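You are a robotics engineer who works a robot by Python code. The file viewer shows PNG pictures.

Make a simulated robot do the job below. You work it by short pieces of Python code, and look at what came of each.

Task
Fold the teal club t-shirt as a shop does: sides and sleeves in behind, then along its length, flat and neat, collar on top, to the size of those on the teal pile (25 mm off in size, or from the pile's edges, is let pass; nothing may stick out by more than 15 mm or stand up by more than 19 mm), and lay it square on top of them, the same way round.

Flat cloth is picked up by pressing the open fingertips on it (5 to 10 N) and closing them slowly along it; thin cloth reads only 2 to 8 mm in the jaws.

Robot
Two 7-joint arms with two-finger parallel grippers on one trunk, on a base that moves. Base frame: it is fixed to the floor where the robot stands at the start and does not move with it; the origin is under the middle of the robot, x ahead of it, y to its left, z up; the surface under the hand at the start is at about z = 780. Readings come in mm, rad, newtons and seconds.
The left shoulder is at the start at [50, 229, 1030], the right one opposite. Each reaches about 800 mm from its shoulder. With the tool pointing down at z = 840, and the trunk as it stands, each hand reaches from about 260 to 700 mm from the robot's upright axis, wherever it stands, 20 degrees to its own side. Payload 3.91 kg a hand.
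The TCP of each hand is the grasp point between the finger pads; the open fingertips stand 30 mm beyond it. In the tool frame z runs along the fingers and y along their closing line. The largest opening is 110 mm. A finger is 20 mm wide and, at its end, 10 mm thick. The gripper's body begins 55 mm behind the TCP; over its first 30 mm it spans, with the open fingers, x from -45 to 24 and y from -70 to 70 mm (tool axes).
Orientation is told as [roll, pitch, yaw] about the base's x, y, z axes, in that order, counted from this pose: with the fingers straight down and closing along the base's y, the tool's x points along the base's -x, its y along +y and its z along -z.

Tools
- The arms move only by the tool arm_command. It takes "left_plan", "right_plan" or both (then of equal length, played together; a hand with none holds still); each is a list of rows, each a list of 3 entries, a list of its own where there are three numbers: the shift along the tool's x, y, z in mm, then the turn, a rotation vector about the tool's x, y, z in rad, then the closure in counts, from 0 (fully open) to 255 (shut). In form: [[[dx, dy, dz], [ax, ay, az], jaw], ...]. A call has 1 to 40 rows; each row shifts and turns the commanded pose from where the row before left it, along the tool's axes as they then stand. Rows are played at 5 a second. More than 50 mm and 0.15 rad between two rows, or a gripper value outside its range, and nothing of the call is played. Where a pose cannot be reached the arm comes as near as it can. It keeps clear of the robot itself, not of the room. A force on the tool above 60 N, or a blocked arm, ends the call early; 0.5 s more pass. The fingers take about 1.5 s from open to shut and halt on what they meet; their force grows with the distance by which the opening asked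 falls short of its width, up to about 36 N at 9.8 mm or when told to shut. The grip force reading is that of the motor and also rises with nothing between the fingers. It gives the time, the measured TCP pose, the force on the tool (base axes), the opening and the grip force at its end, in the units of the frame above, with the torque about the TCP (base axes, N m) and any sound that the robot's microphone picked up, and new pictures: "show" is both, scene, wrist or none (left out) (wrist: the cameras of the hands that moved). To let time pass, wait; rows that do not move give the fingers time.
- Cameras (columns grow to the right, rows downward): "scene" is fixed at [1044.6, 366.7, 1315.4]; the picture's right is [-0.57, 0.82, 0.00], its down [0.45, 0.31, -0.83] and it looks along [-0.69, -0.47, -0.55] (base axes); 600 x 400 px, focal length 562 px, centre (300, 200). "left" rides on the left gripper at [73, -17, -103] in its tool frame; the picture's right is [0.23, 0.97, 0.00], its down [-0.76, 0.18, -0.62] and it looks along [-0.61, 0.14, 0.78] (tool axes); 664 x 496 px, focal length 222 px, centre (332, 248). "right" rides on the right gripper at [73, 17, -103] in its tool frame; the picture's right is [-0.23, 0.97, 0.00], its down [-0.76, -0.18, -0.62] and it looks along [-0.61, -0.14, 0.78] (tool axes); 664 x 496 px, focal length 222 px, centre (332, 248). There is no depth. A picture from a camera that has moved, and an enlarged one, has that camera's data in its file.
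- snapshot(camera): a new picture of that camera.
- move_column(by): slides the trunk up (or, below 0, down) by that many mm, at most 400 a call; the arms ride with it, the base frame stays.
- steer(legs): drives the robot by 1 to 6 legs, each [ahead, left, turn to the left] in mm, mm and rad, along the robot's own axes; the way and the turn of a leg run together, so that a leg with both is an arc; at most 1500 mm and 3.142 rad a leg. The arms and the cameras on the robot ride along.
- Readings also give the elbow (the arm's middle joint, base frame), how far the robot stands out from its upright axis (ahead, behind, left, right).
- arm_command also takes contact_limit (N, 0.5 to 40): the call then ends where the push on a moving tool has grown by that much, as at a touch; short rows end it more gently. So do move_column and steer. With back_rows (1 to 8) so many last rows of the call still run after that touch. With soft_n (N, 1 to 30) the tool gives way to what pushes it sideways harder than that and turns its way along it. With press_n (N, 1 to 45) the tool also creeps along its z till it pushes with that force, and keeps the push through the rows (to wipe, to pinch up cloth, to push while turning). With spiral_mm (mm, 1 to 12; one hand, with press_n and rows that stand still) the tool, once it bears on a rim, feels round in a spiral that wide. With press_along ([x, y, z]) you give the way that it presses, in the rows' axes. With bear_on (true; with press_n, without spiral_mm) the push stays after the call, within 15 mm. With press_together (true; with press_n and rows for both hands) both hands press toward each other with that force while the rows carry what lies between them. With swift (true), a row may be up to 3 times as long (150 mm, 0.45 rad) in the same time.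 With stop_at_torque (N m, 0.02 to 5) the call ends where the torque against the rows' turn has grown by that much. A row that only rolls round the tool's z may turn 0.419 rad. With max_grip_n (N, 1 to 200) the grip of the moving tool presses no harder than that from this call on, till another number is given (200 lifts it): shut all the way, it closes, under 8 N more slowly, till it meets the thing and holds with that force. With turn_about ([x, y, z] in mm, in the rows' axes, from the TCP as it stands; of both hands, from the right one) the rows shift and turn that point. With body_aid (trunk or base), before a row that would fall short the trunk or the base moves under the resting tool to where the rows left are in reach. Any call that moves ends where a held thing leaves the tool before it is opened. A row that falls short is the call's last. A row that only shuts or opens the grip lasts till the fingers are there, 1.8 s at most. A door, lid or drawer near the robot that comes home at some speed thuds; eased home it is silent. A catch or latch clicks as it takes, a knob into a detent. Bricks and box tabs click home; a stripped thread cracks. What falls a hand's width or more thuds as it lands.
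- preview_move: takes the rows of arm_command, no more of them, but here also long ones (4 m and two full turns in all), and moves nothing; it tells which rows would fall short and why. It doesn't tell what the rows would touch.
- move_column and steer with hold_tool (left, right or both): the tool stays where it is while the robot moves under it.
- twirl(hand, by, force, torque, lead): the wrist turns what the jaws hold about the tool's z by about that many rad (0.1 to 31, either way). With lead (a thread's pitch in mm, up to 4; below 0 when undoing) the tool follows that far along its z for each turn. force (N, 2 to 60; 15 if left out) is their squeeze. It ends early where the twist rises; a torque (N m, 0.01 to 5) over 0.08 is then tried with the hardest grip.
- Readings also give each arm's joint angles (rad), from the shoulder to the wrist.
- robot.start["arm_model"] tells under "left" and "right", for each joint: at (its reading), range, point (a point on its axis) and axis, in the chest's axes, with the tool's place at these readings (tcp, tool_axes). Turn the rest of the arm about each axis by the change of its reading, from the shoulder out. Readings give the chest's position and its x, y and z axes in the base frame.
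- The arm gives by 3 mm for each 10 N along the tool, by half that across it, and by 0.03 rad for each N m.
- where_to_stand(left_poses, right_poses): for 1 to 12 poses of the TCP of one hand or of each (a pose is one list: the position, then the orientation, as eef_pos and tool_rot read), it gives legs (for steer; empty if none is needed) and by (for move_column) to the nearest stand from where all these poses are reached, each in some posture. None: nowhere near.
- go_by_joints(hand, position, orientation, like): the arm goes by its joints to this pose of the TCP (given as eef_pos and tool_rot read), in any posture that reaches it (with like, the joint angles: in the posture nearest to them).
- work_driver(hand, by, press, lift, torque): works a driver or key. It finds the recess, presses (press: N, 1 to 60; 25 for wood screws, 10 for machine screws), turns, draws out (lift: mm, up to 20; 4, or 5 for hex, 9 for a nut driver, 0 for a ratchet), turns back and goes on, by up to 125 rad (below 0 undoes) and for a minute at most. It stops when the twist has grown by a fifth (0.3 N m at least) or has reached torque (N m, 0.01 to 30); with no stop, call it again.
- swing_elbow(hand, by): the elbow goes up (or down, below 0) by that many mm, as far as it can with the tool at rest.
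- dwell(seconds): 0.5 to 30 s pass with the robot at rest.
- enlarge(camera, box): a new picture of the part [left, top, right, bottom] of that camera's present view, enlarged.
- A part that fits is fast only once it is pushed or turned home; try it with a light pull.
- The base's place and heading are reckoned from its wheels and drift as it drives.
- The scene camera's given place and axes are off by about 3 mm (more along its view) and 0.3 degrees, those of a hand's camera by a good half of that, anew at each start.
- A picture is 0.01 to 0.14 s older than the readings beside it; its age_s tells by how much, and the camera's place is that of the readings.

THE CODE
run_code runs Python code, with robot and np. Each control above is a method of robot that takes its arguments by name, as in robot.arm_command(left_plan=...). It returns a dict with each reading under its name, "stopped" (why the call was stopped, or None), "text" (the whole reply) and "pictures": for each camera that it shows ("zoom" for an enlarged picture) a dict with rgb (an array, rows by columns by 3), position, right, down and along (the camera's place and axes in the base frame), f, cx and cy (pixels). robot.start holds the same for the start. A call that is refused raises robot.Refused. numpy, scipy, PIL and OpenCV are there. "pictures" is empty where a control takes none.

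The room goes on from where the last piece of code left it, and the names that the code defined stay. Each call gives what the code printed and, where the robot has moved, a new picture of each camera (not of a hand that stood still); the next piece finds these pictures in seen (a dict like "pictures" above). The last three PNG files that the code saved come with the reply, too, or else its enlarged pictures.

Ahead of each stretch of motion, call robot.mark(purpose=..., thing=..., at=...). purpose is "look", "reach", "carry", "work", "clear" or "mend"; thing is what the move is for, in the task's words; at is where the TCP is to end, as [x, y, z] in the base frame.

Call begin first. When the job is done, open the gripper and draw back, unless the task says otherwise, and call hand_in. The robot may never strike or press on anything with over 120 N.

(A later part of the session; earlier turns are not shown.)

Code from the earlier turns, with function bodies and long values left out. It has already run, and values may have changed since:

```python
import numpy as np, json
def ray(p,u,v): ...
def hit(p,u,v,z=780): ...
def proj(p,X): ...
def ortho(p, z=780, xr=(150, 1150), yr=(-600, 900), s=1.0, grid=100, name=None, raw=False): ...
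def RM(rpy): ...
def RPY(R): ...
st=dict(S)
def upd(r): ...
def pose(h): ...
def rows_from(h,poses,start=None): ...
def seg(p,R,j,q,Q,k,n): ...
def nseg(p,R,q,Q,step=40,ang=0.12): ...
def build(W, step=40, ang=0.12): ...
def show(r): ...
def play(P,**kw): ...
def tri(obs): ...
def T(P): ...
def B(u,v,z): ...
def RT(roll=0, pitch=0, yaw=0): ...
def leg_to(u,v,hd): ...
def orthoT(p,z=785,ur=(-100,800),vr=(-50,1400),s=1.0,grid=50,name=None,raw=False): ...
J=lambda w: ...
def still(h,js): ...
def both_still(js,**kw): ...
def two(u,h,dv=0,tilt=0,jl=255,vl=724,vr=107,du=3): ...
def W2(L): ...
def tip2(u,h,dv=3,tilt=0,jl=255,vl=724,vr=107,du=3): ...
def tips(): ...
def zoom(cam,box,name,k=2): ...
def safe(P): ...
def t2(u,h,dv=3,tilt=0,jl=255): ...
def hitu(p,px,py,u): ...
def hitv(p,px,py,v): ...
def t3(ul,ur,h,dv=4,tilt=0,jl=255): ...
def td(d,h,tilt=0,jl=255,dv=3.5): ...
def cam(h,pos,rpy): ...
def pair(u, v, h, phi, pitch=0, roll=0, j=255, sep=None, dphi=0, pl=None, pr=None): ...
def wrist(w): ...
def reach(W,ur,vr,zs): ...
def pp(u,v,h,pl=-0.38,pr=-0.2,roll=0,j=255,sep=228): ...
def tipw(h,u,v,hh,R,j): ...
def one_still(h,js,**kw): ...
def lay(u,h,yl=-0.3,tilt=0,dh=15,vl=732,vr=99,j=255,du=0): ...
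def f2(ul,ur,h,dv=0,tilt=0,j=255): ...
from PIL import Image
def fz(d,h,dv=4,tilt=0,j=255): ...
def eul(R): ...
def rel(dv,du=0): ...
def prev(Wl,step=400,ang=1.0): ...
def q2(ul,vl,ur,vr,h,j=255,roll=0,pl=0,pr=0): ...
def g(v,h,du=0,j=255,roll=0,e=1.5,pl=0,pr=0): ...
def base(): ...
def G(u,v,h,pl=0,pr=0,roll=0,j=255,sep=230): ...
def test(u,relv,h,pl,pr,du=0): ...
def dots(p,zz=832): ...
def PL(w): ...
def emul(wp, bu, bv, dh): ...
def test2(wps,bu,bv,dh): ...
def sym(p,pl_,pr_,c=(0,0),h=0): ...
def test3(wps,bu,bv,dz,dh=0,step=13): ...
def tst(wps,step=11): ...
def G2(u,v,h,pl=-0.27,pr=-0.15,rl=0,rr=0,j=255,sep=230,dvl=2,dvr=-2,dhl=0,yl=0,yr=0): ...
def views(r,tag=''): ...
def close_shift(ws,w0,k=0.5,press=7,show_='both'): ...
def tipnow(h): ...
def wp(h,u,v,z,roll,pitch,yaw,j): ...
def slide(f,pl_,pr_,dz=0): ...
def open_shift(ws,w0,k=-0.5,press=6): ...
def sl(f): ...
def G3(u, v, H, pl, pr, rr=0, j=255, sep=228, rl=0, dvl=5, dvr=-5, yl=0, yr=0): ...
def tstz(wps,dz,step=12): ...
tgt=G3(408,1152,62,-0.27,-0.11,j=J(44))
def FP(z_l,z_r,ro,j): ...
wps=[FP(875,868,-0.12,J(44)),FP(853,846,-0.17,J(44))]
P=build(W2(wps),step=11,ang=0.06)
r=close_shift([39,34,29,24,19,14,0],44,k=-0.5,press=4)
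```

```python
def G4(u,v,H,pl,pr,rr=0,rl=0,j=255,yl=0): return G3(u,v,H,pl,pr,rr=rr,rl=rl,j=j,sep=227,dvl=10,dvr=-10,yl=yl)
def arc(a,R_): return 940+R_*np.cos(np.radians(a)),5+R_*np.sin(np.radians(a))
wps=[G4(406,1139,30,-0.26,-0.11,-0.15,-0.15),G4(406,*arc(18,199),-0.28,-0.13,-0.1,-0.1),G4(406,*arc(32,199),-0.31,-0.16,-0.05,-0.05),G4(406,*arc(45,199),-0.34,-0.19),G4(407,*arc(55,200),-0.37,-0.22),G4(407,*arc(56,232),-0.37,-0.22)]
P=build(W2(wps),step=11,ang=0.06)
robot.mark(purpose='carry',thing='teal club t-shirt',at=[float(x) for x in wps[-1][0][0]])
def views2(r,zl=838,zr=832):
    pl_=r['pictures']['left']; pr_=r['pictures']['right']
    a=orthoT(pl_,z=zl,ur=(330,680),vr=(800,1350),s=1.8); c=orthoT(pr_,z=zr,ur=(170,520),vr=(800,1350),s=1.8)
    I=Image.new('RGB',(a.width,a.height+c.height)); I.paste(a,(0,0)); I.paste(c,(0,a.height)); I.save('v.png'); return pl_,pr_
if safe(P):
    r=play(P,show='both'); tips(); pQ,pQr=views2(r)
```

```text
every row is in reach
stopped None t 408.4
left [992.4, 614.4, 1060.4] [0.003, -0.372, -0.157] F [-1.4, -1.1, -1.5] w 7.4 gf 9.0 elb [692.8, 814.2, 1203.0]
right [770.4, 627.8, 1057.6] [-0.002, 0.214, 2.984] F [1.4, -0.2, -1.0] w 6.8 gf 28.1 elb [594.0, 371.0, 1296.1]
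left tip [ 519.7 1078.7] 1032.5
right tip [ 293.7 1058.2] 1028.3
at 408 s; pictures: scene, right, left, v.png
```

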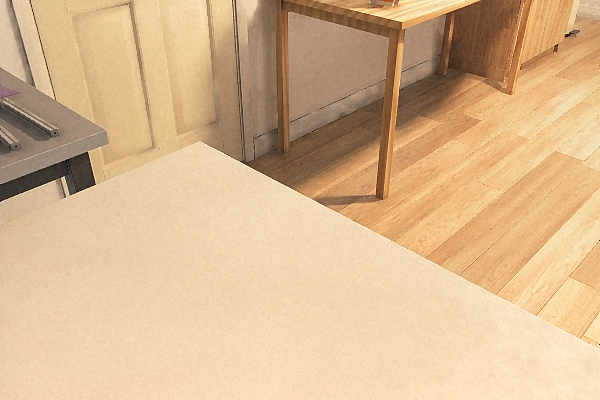

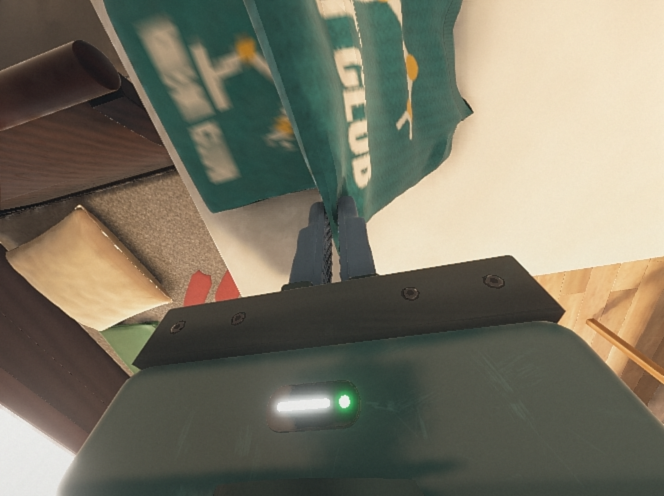

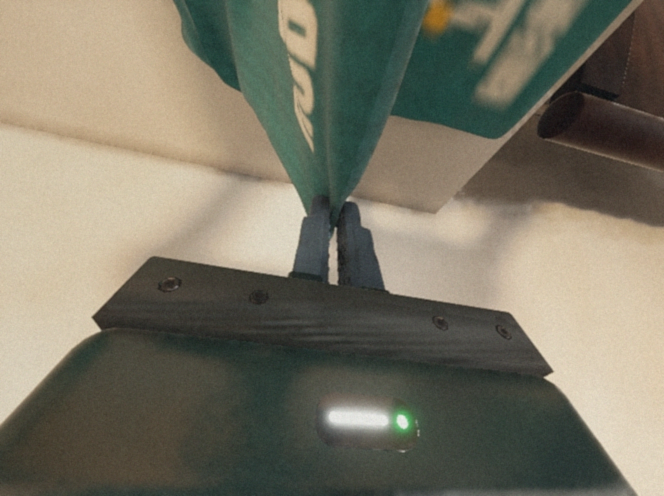

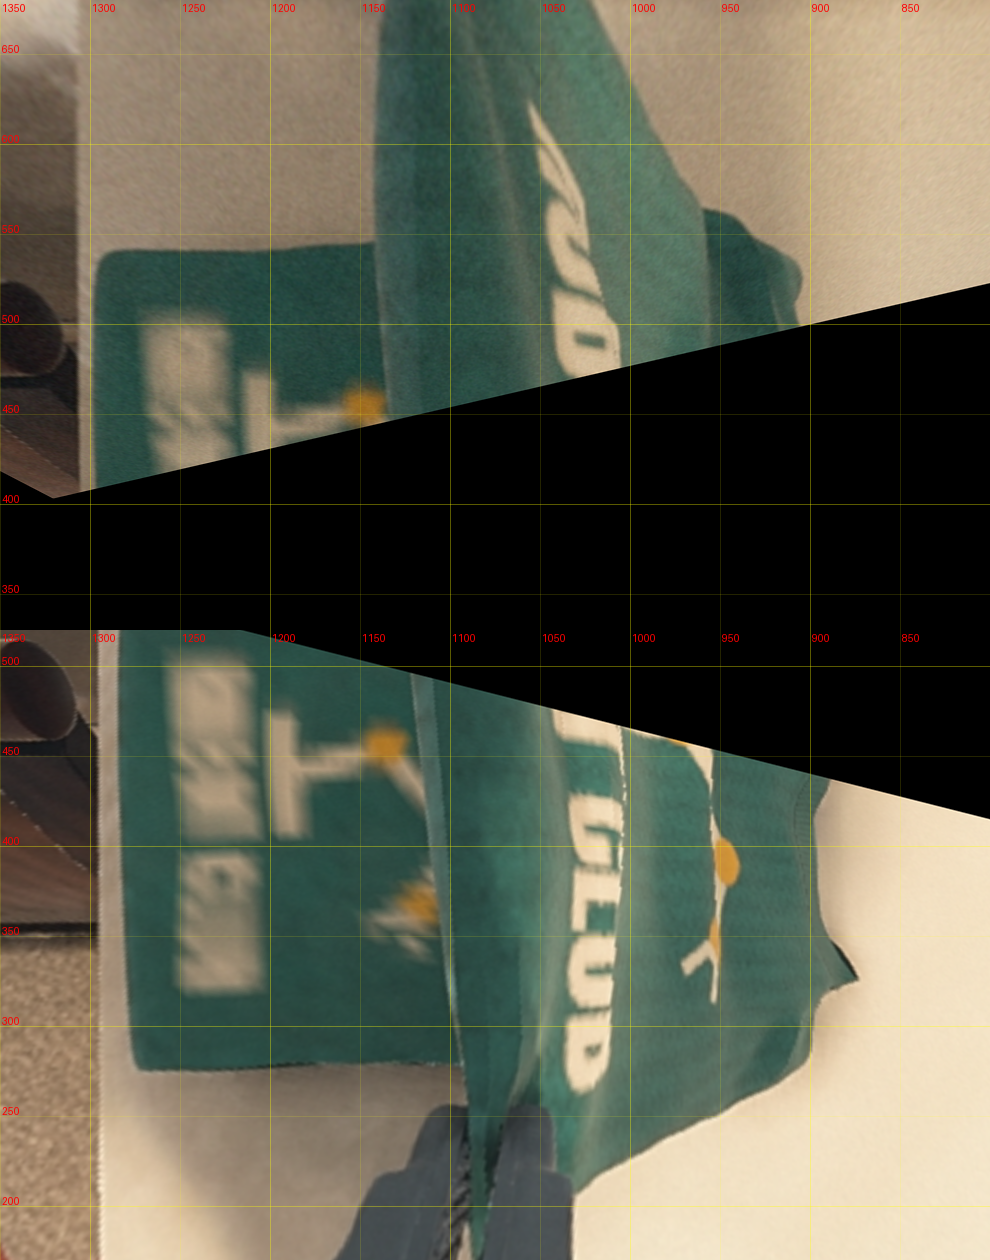

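```python
wps=[G4(408,*arc(55,256),-0.37,-0.22),G4(409,*arc(50,282),-0.36,-0.21)]
P=build(W2(wps),step=8,ang=0.06)
if safe(P):
    r=play(P,show='both'); tips(); pR,pRr=views2(r)
    zoom('right',[320,0,520,200],'a.png',1.3)
```

```text
every row is in reach
stopped None t 411.1
left [1003.7, 666.4, 1088.0] [-0.005, -0.361, -0.145] F [-1.3, -0.8, -1.4] w 7.4 gf 9.0 elb [698.9, 855.0, 1218.0]
right [780.1, 680.8, 1083.4] [-0.005, 0.215, 2.99] F [1.4, -0.2, -0.7] w 6.8 gf 28.1 elb [602.0, 420.9, 1299.8]
left tip [ 522.7 1131.8] 1059.9
right tip [ 295.3 1112.2] 1054.1
at 412 s; pictures: scene, right, left, v.png, a.png
```

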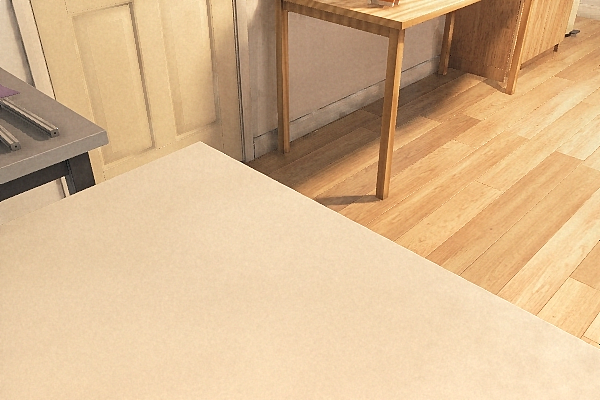

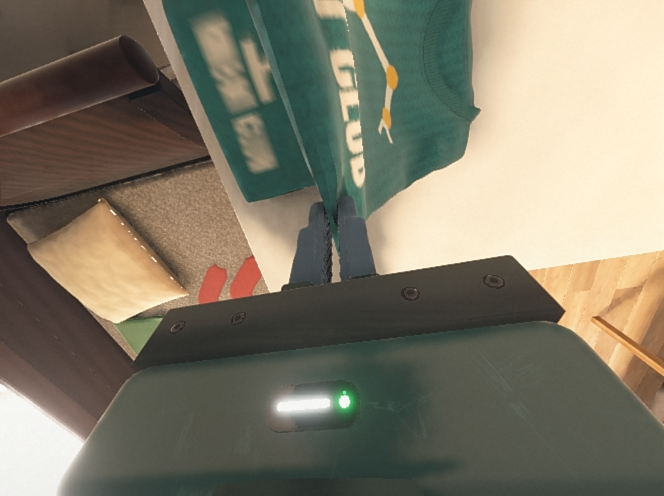

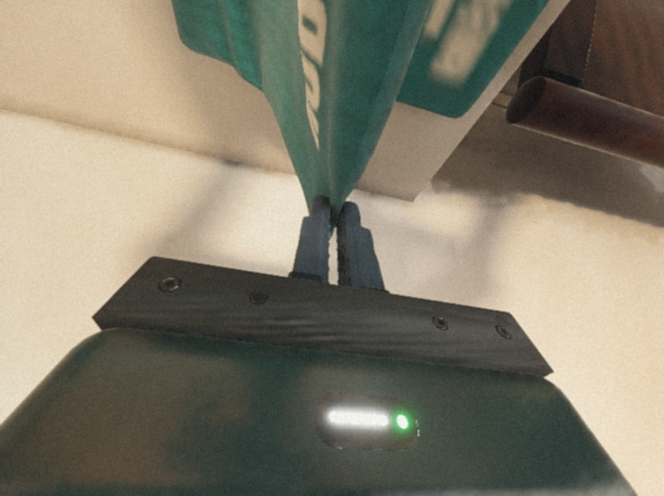

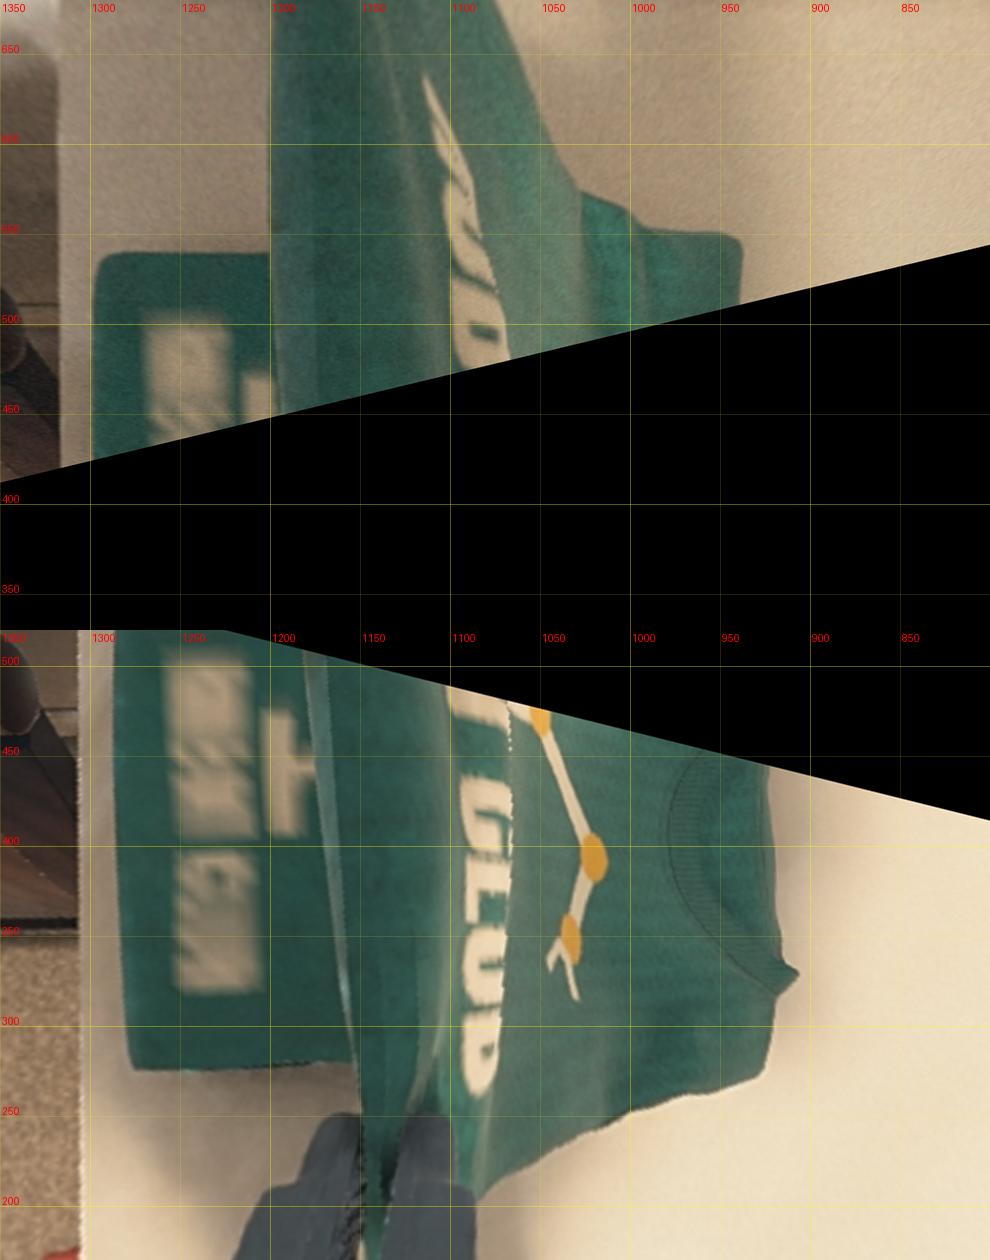

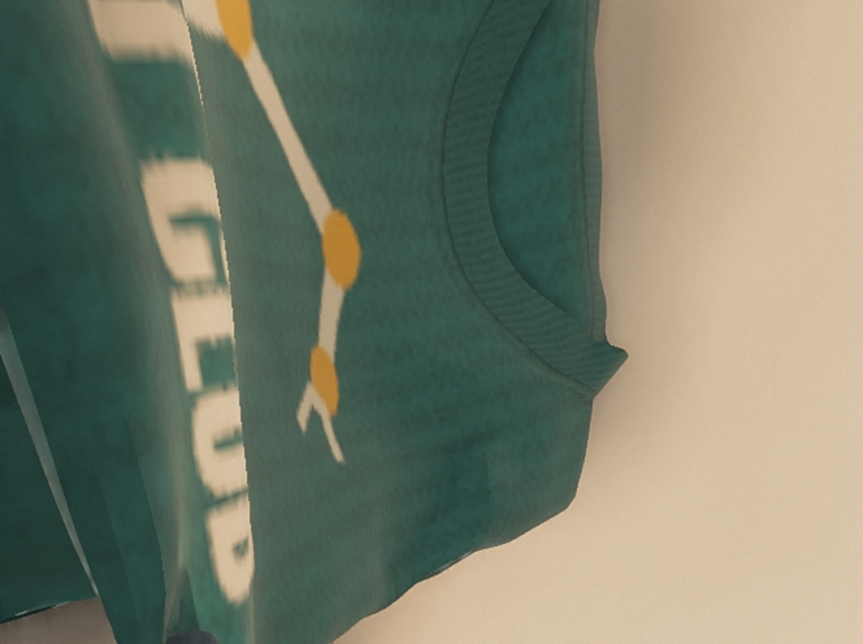

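```python
wps=[G4(412,1158,200,-0.34,-0.2,0.02),G4(413,1192,160,-0.32,-0.19,0.05),G4(412,1220,120,-0.3,-0.18,0.08)]
rest=[G4(411,1243,80,-0.29,-0.17,0.1,-0.03),G4(411,1257,45,-0.28,-0.16,0.12,-0.05),G4(411,1266,18,-0.28,-0.16,0.14,-0.05),G4(411,1288,20,-0.28,-0.16,0.2,-0.03,J(50),0.05),G4(411,1288,70,-0.28,-0.16,0.2,-0.03,J(50),0.05)]
print(tst(wps+rest))
P=build(W2(wps),step=10,ang=0.06)
robot.mark(purpose='carry',thing='teal club t-shirt',at=[float(x) for x in rest[2][0][0]])
if safe(P):
    r=play(P,show='both'); tips(); pS,pSr=views2(r,850,845)
```

```text
ok
every row is in reach
stopped None t 415.3
left [1023.2, 762.1, 986.5] [0.005, -0.301, -0.155] F [-1.3, -0.8, -0.8] w 7.4 gf 8.6 elb [709.9, 924.0, 1169.0]
right [798.3, 773.9, 981.8] [-0.076, 0.18, 2.978] F [1.4, -0.1, -0.3] w 6.8 gf 27.5 elb [627.1, 503.0, 1229.2]
left tip [ 525.7 1229.5] 957.8
right tip [ 298.1 1209.1] 952.4
at 415 s; pictures: scene, right, left, v.png
```

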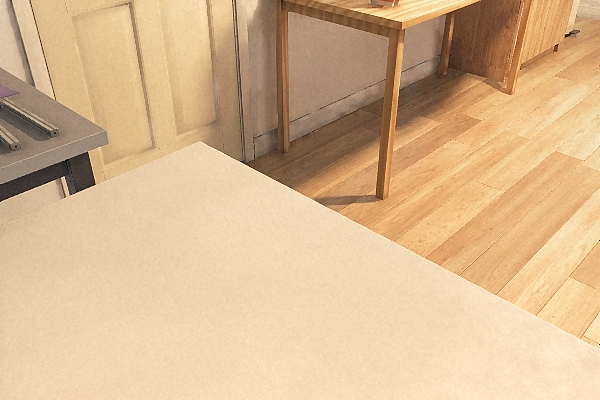

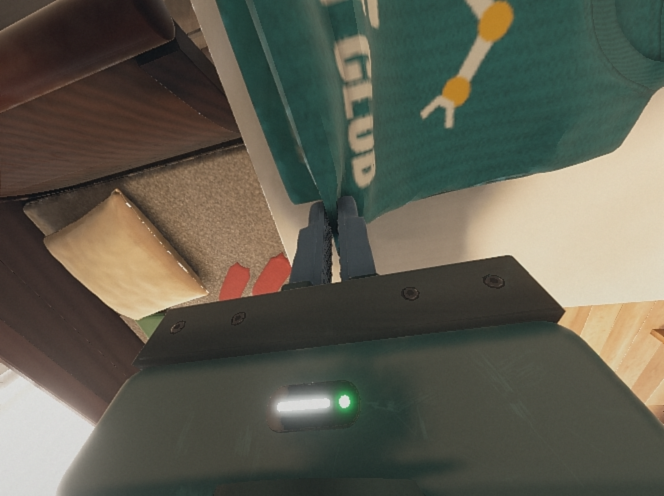

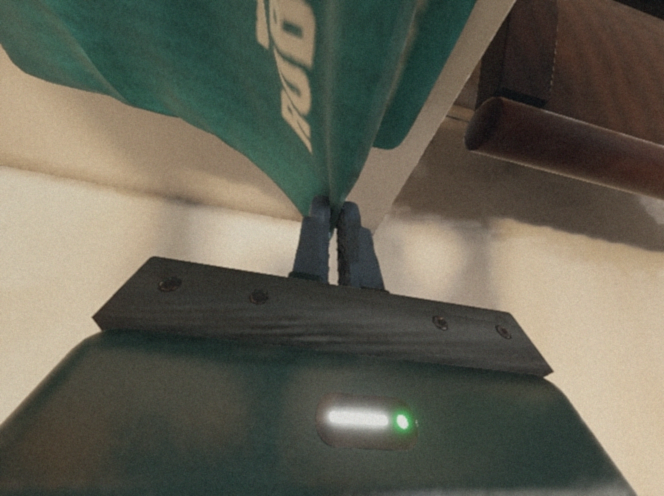

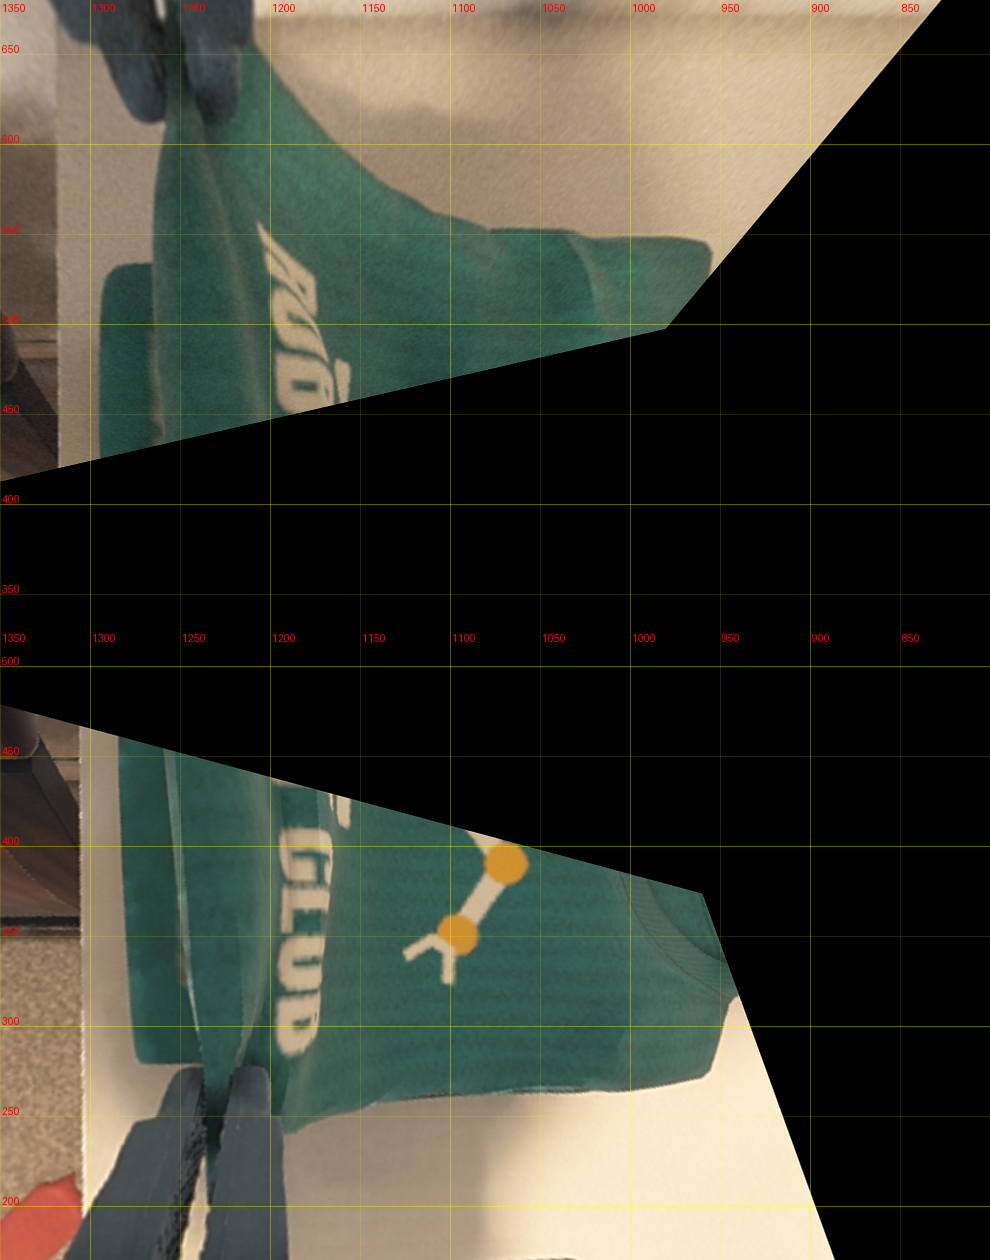

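```python
wps=[G4(411,1243,80,-0.29,-0.17,0.1,-0.03),G4(411,1257,45,-0.28,-0.16,0.12,-0.05),G4(411,1265,21,-0.28,-0.16,0.14,-0.05)]
P=build(W2(wps),step=9,ang=0.06)
if safe(P):
    r=play(P,show='both'); tips(); pT,pTr=views2(r,845,838)
```

```text
every row is in reach
stopped None t 418.6
left [1029.6, 808.8, 887.9] [-0.049, -0.276, -0.141] F [-1.2, -1.1, -0.6] w 7.6 gf 9.0 elb [707.0, 942.0, 1117.1]
right [805.5, 817.4, 884.5] [-0.138, 0.159, 2.964] F [0.6, 0.0, 0.9] w 6.8 gf 28.0 elb [625.9, 549.1, 1157.2]
left tip [ 524.2 1275.1] 859.1
right tip [ 298.  1254.9] 855.2
at 419 s; pictures: scene, right, left, v.png
```

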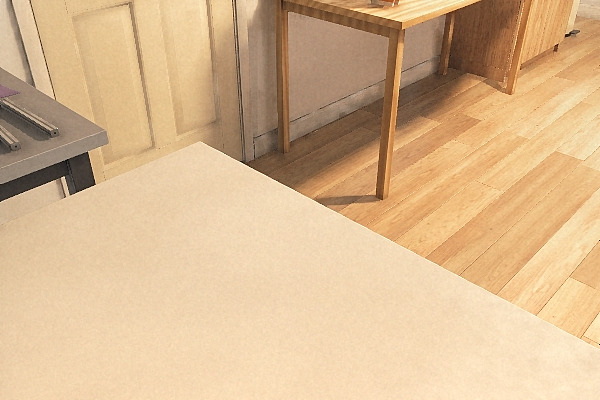

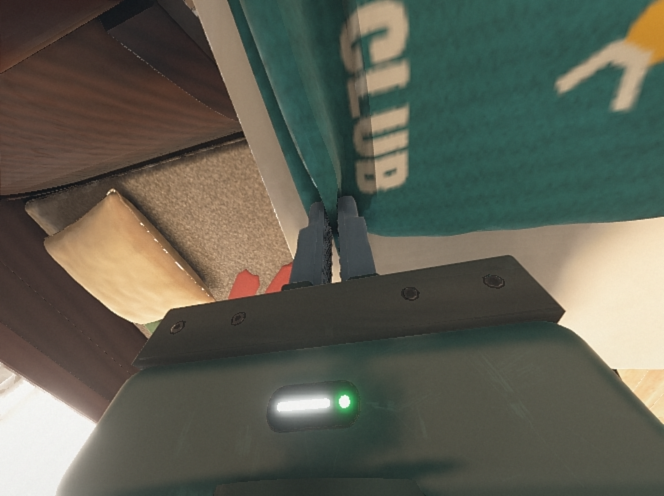

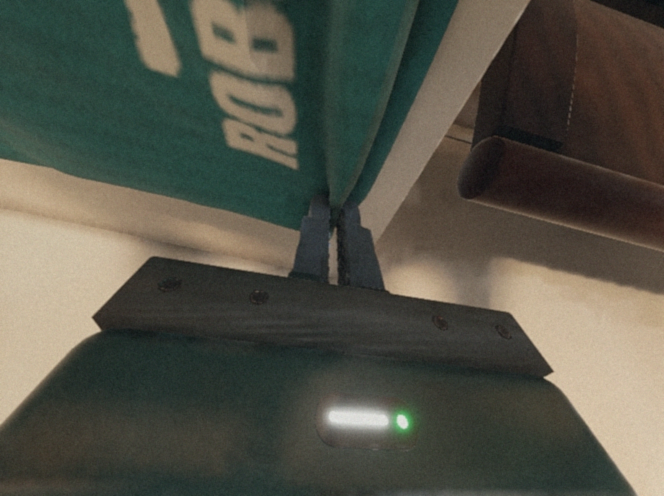

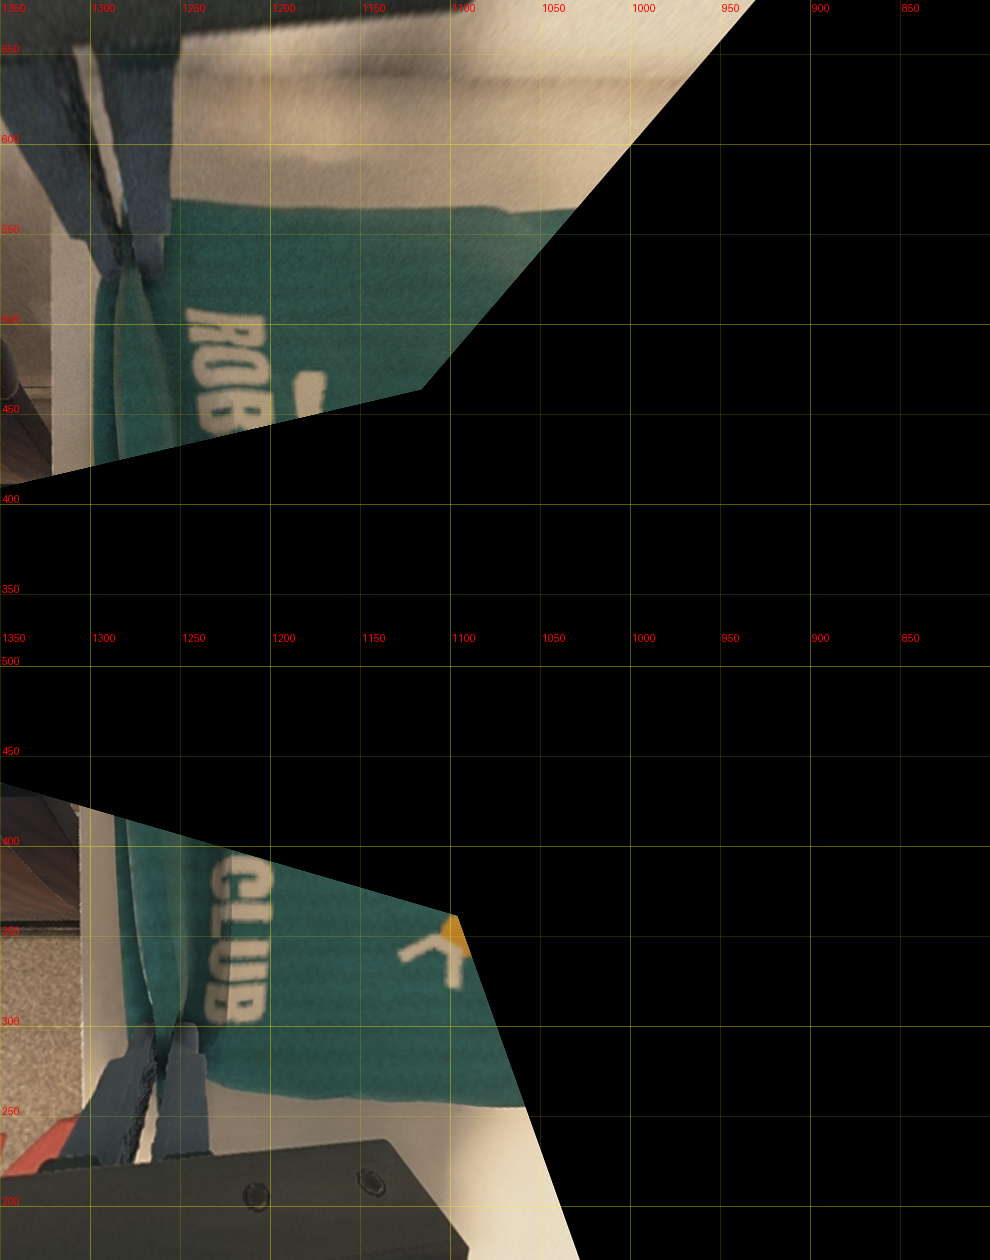

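```python
def RLs(d,w,zl,zr,rr,yl=0):
    # d: way of the rear fingers; w: opening
    s=d+(w-7)/2
    return wp('left',524,1275+s,zl,-0.02,-0.29,yl,J(w)),wp('right',298,1255+s,zr+(w/2+5)*np.sin(rr)-8.5*np.sin(0.14),rr,-0.16,0,J(w))
wps=[RLs(0,13,858,853,0.15),RLs(1,22,857,852,0.17),RLs(2,32,857,852,0.19,0.02),RLs(4,42,857,851,0.21,0.04),RLs(9,44,857,851,0.23,0.05),RLs(15,44,857,851,0.25,0.06),RLs(17,44,868,862,0.25,0.06),RLs(15,44,900,895,0.24,0.06)]
up=[(wp('left',500,1270,965,0,-0.28,0.06,J(60)),wp('right',275,1215,965,0.1,-0.12,0,J(60)))]
P=build(W2(wps+up),step=16,ang=0.06)
robot.mark(purpose='clear',thing='teal club t-shirt',at=[float(x) for x in up[0][0][0]])
if safe(P):
    r=play(P,show='both'); tips(); pU,pUr=views2(r,856,850)
```

```text
every row is in reach
stopped None t 422.5
left [1004.2, 807.4, 993.3] [-0.025, -0.281, -0.088] F [-0.2, -0.6, -1.1] w 61.2 gf 0.0 elb [699.9, 981.1, 1174.9]
right [778.3, 782.7, 993.8] [-0.103, 0.119, 2.974] F [0.6, 0.2, -0.1] w 60.8 gf 0.1 elb [637.0, 489.9, 1192.9]
left tip [ 499.5 1271. ] 964.5
right tip [ 275.2 1215.5] 964.2
at 423 s; pictures: scene, right, left, v.png
```

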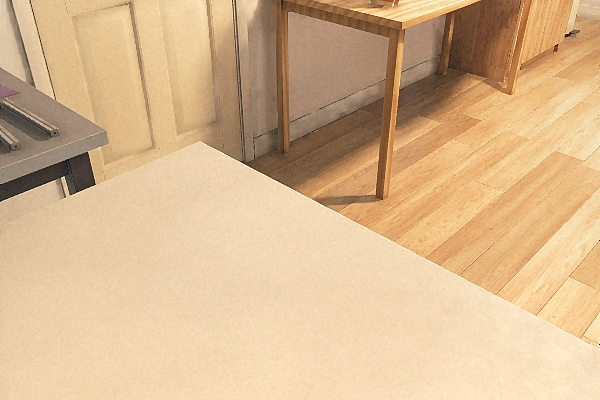

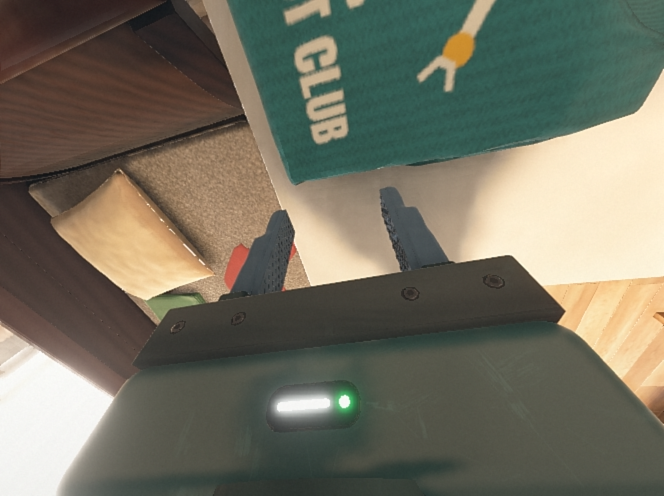

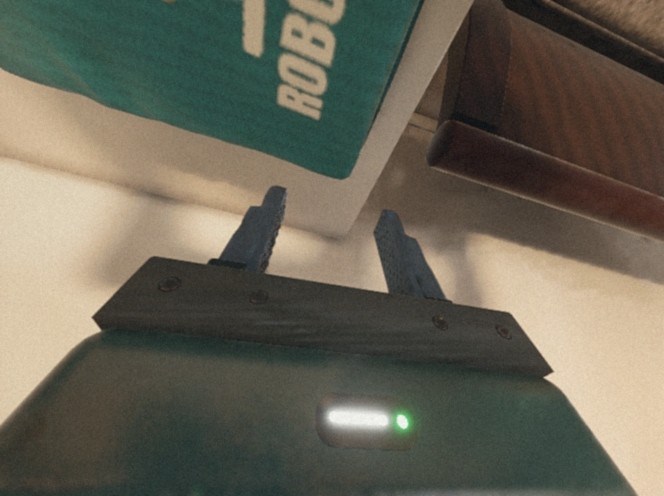

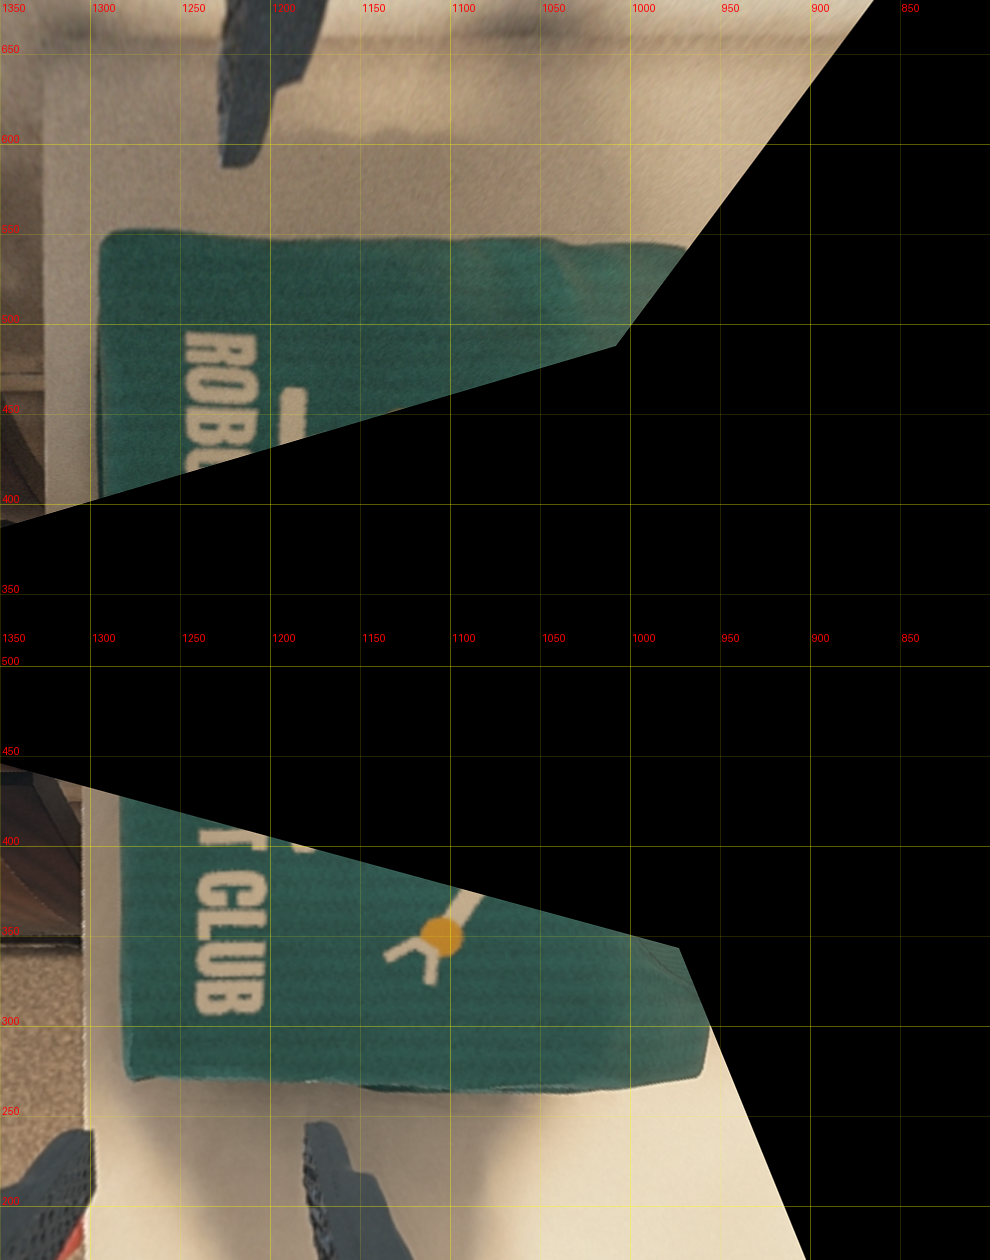

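```python
wps=[(wp('left',440,1240,1010,0,-0.22,0.1,J(85)),wp('right',290,1000,985,0.1,-0.08,-0.6,J(85))),
     (wp('left',270,1140,1030,0,-0.08,0.15,J(110)),wp('right',385,830,900,0.3,-0.08,-1.45,J(110)))]
P=build(W2(wps),step=25,ang=0.1)
robot.mark(purpose='look',thing='teal club t-shirt',at=[float(x) for x in wps[-1][0][0]])
if safe(P):
    r=play(P,show='both'); tips(); pV,pVr=r['pictures']['left'],r['pictures']['right']
    orthoT(pV,z=853,ur=(220,620),vr=(860,1350),s=2.4,name='ol.png')
    Image.fromarray(pVr['rgb']).resize((1328,992),Image.LANCZOS).save('b.png')
```

```text
every row is in reach
stopped None t 426.7
left [763.7, 710.5, 1060.1] [-0.005, -0.082, -0.004] F [0.1, -0.3, -0.6] w 107.6 gf 0.2 elb [683.0, 1004.0, 1228.2]
right [829.6, 377.7, 927.4] [-0.117, -0.291, 1.548] F [0.3, -0.1, 0.1] w 108.0 gf 0.1 elb [529.0, 211.0, 1136.0]
left tip [ 270.6 1139.1] 1030.2
right tip [386.2 828.9] 898.9
at 427 s; pictures: scene, right, left, ol.png, b.png
```

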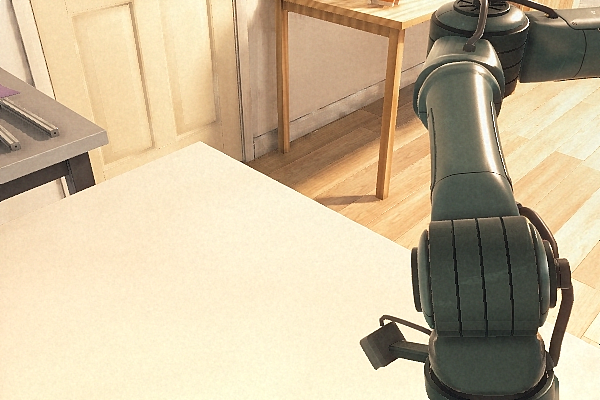

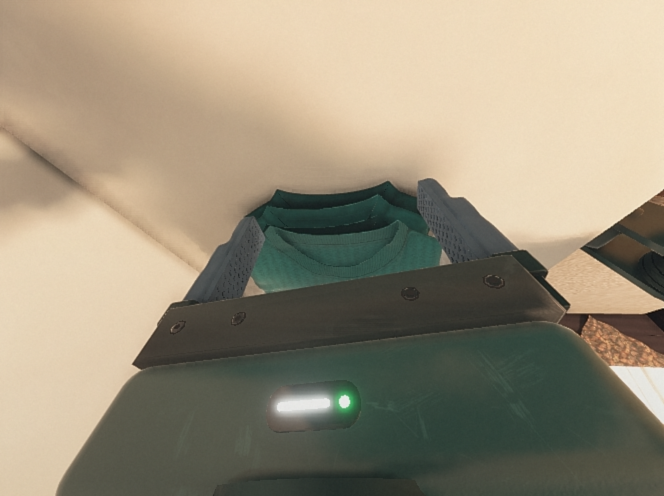

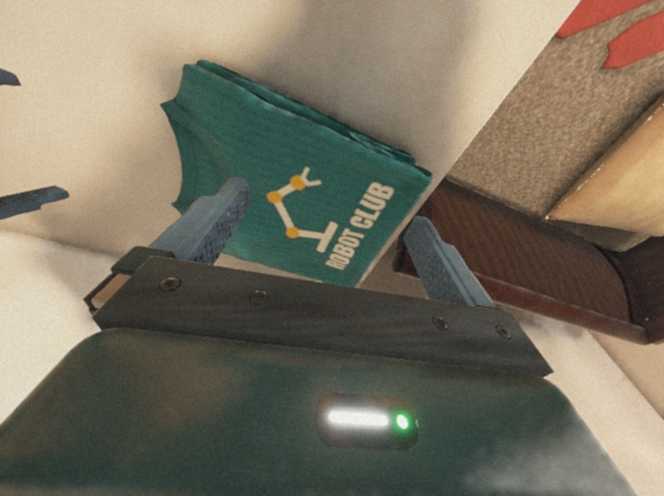

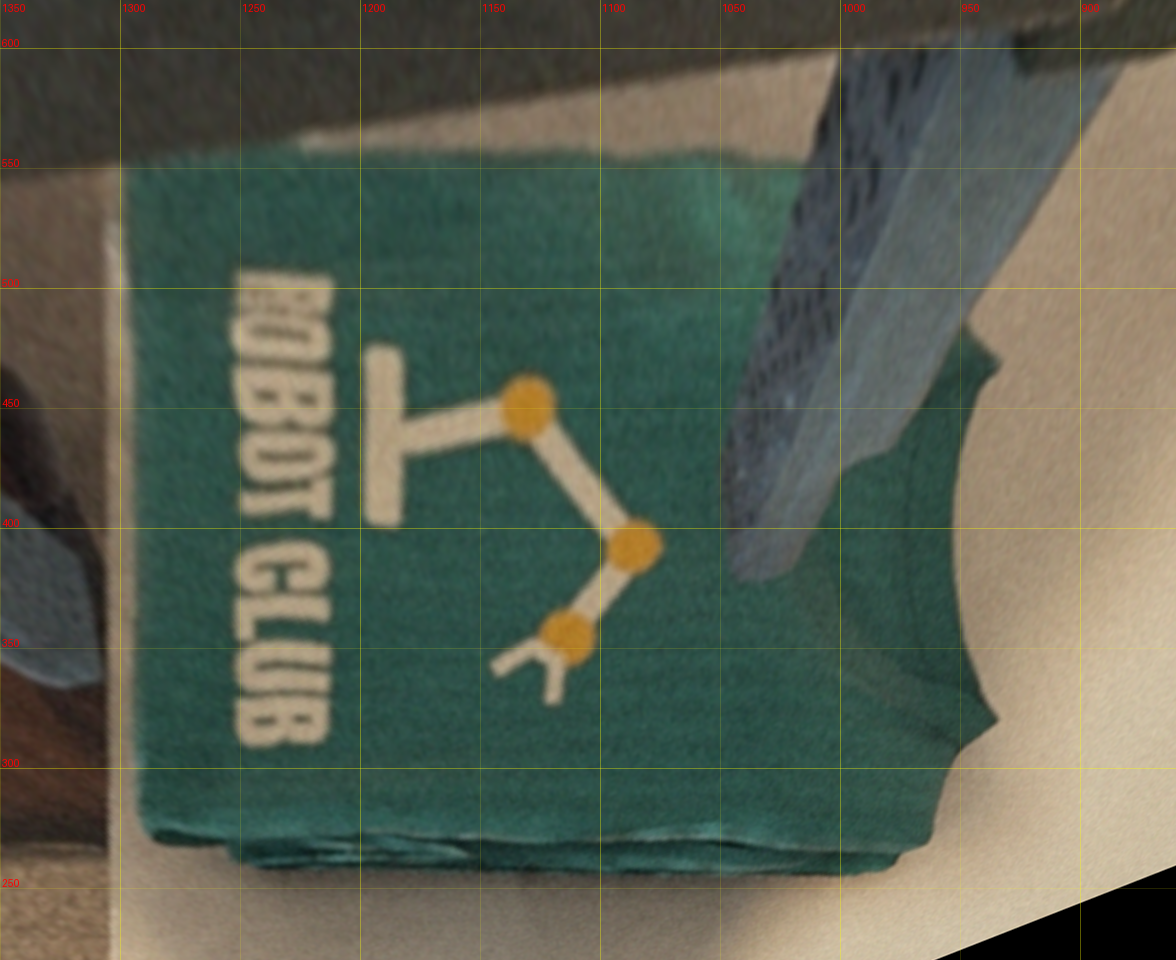

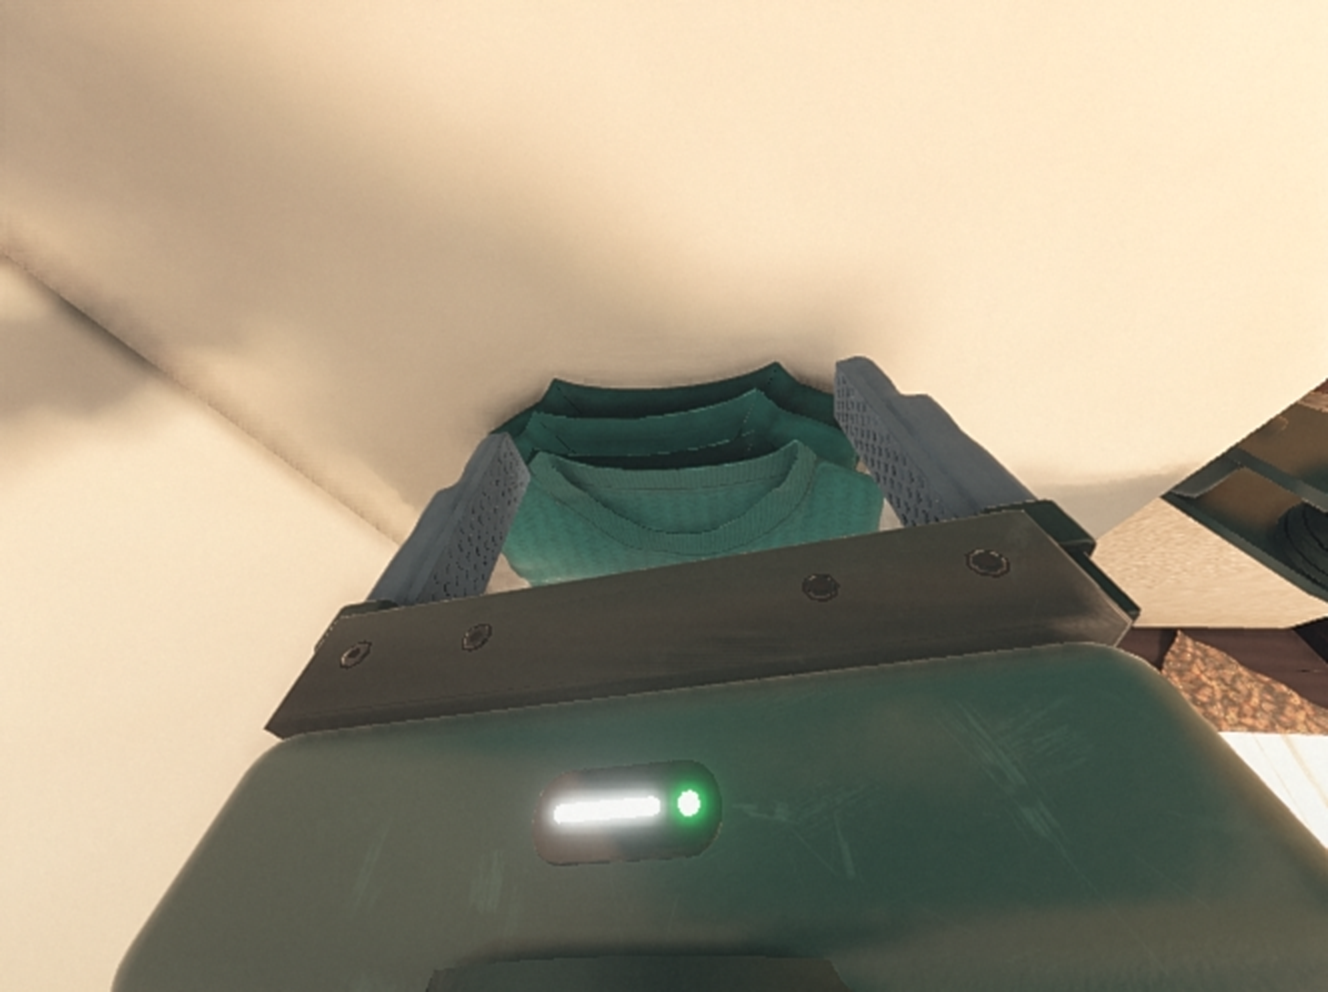

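```python
zV=zoom('left',[150,40,450,264],'a.png',2); zVr=zoom('right',[230,150,460,322],'b.png',2)
zV2=zoom('left',[240,150,450,307],'c.png',1.6)
print(T(pV['position']),pV['position'][2],T(pVr['position']),pVr['position'][2])
```

```text
[ 190.6 1111. ] 1157.4 [368.9 718.5] 1003.0
at 427 s; pictures: a.png, b.png, c.png
```

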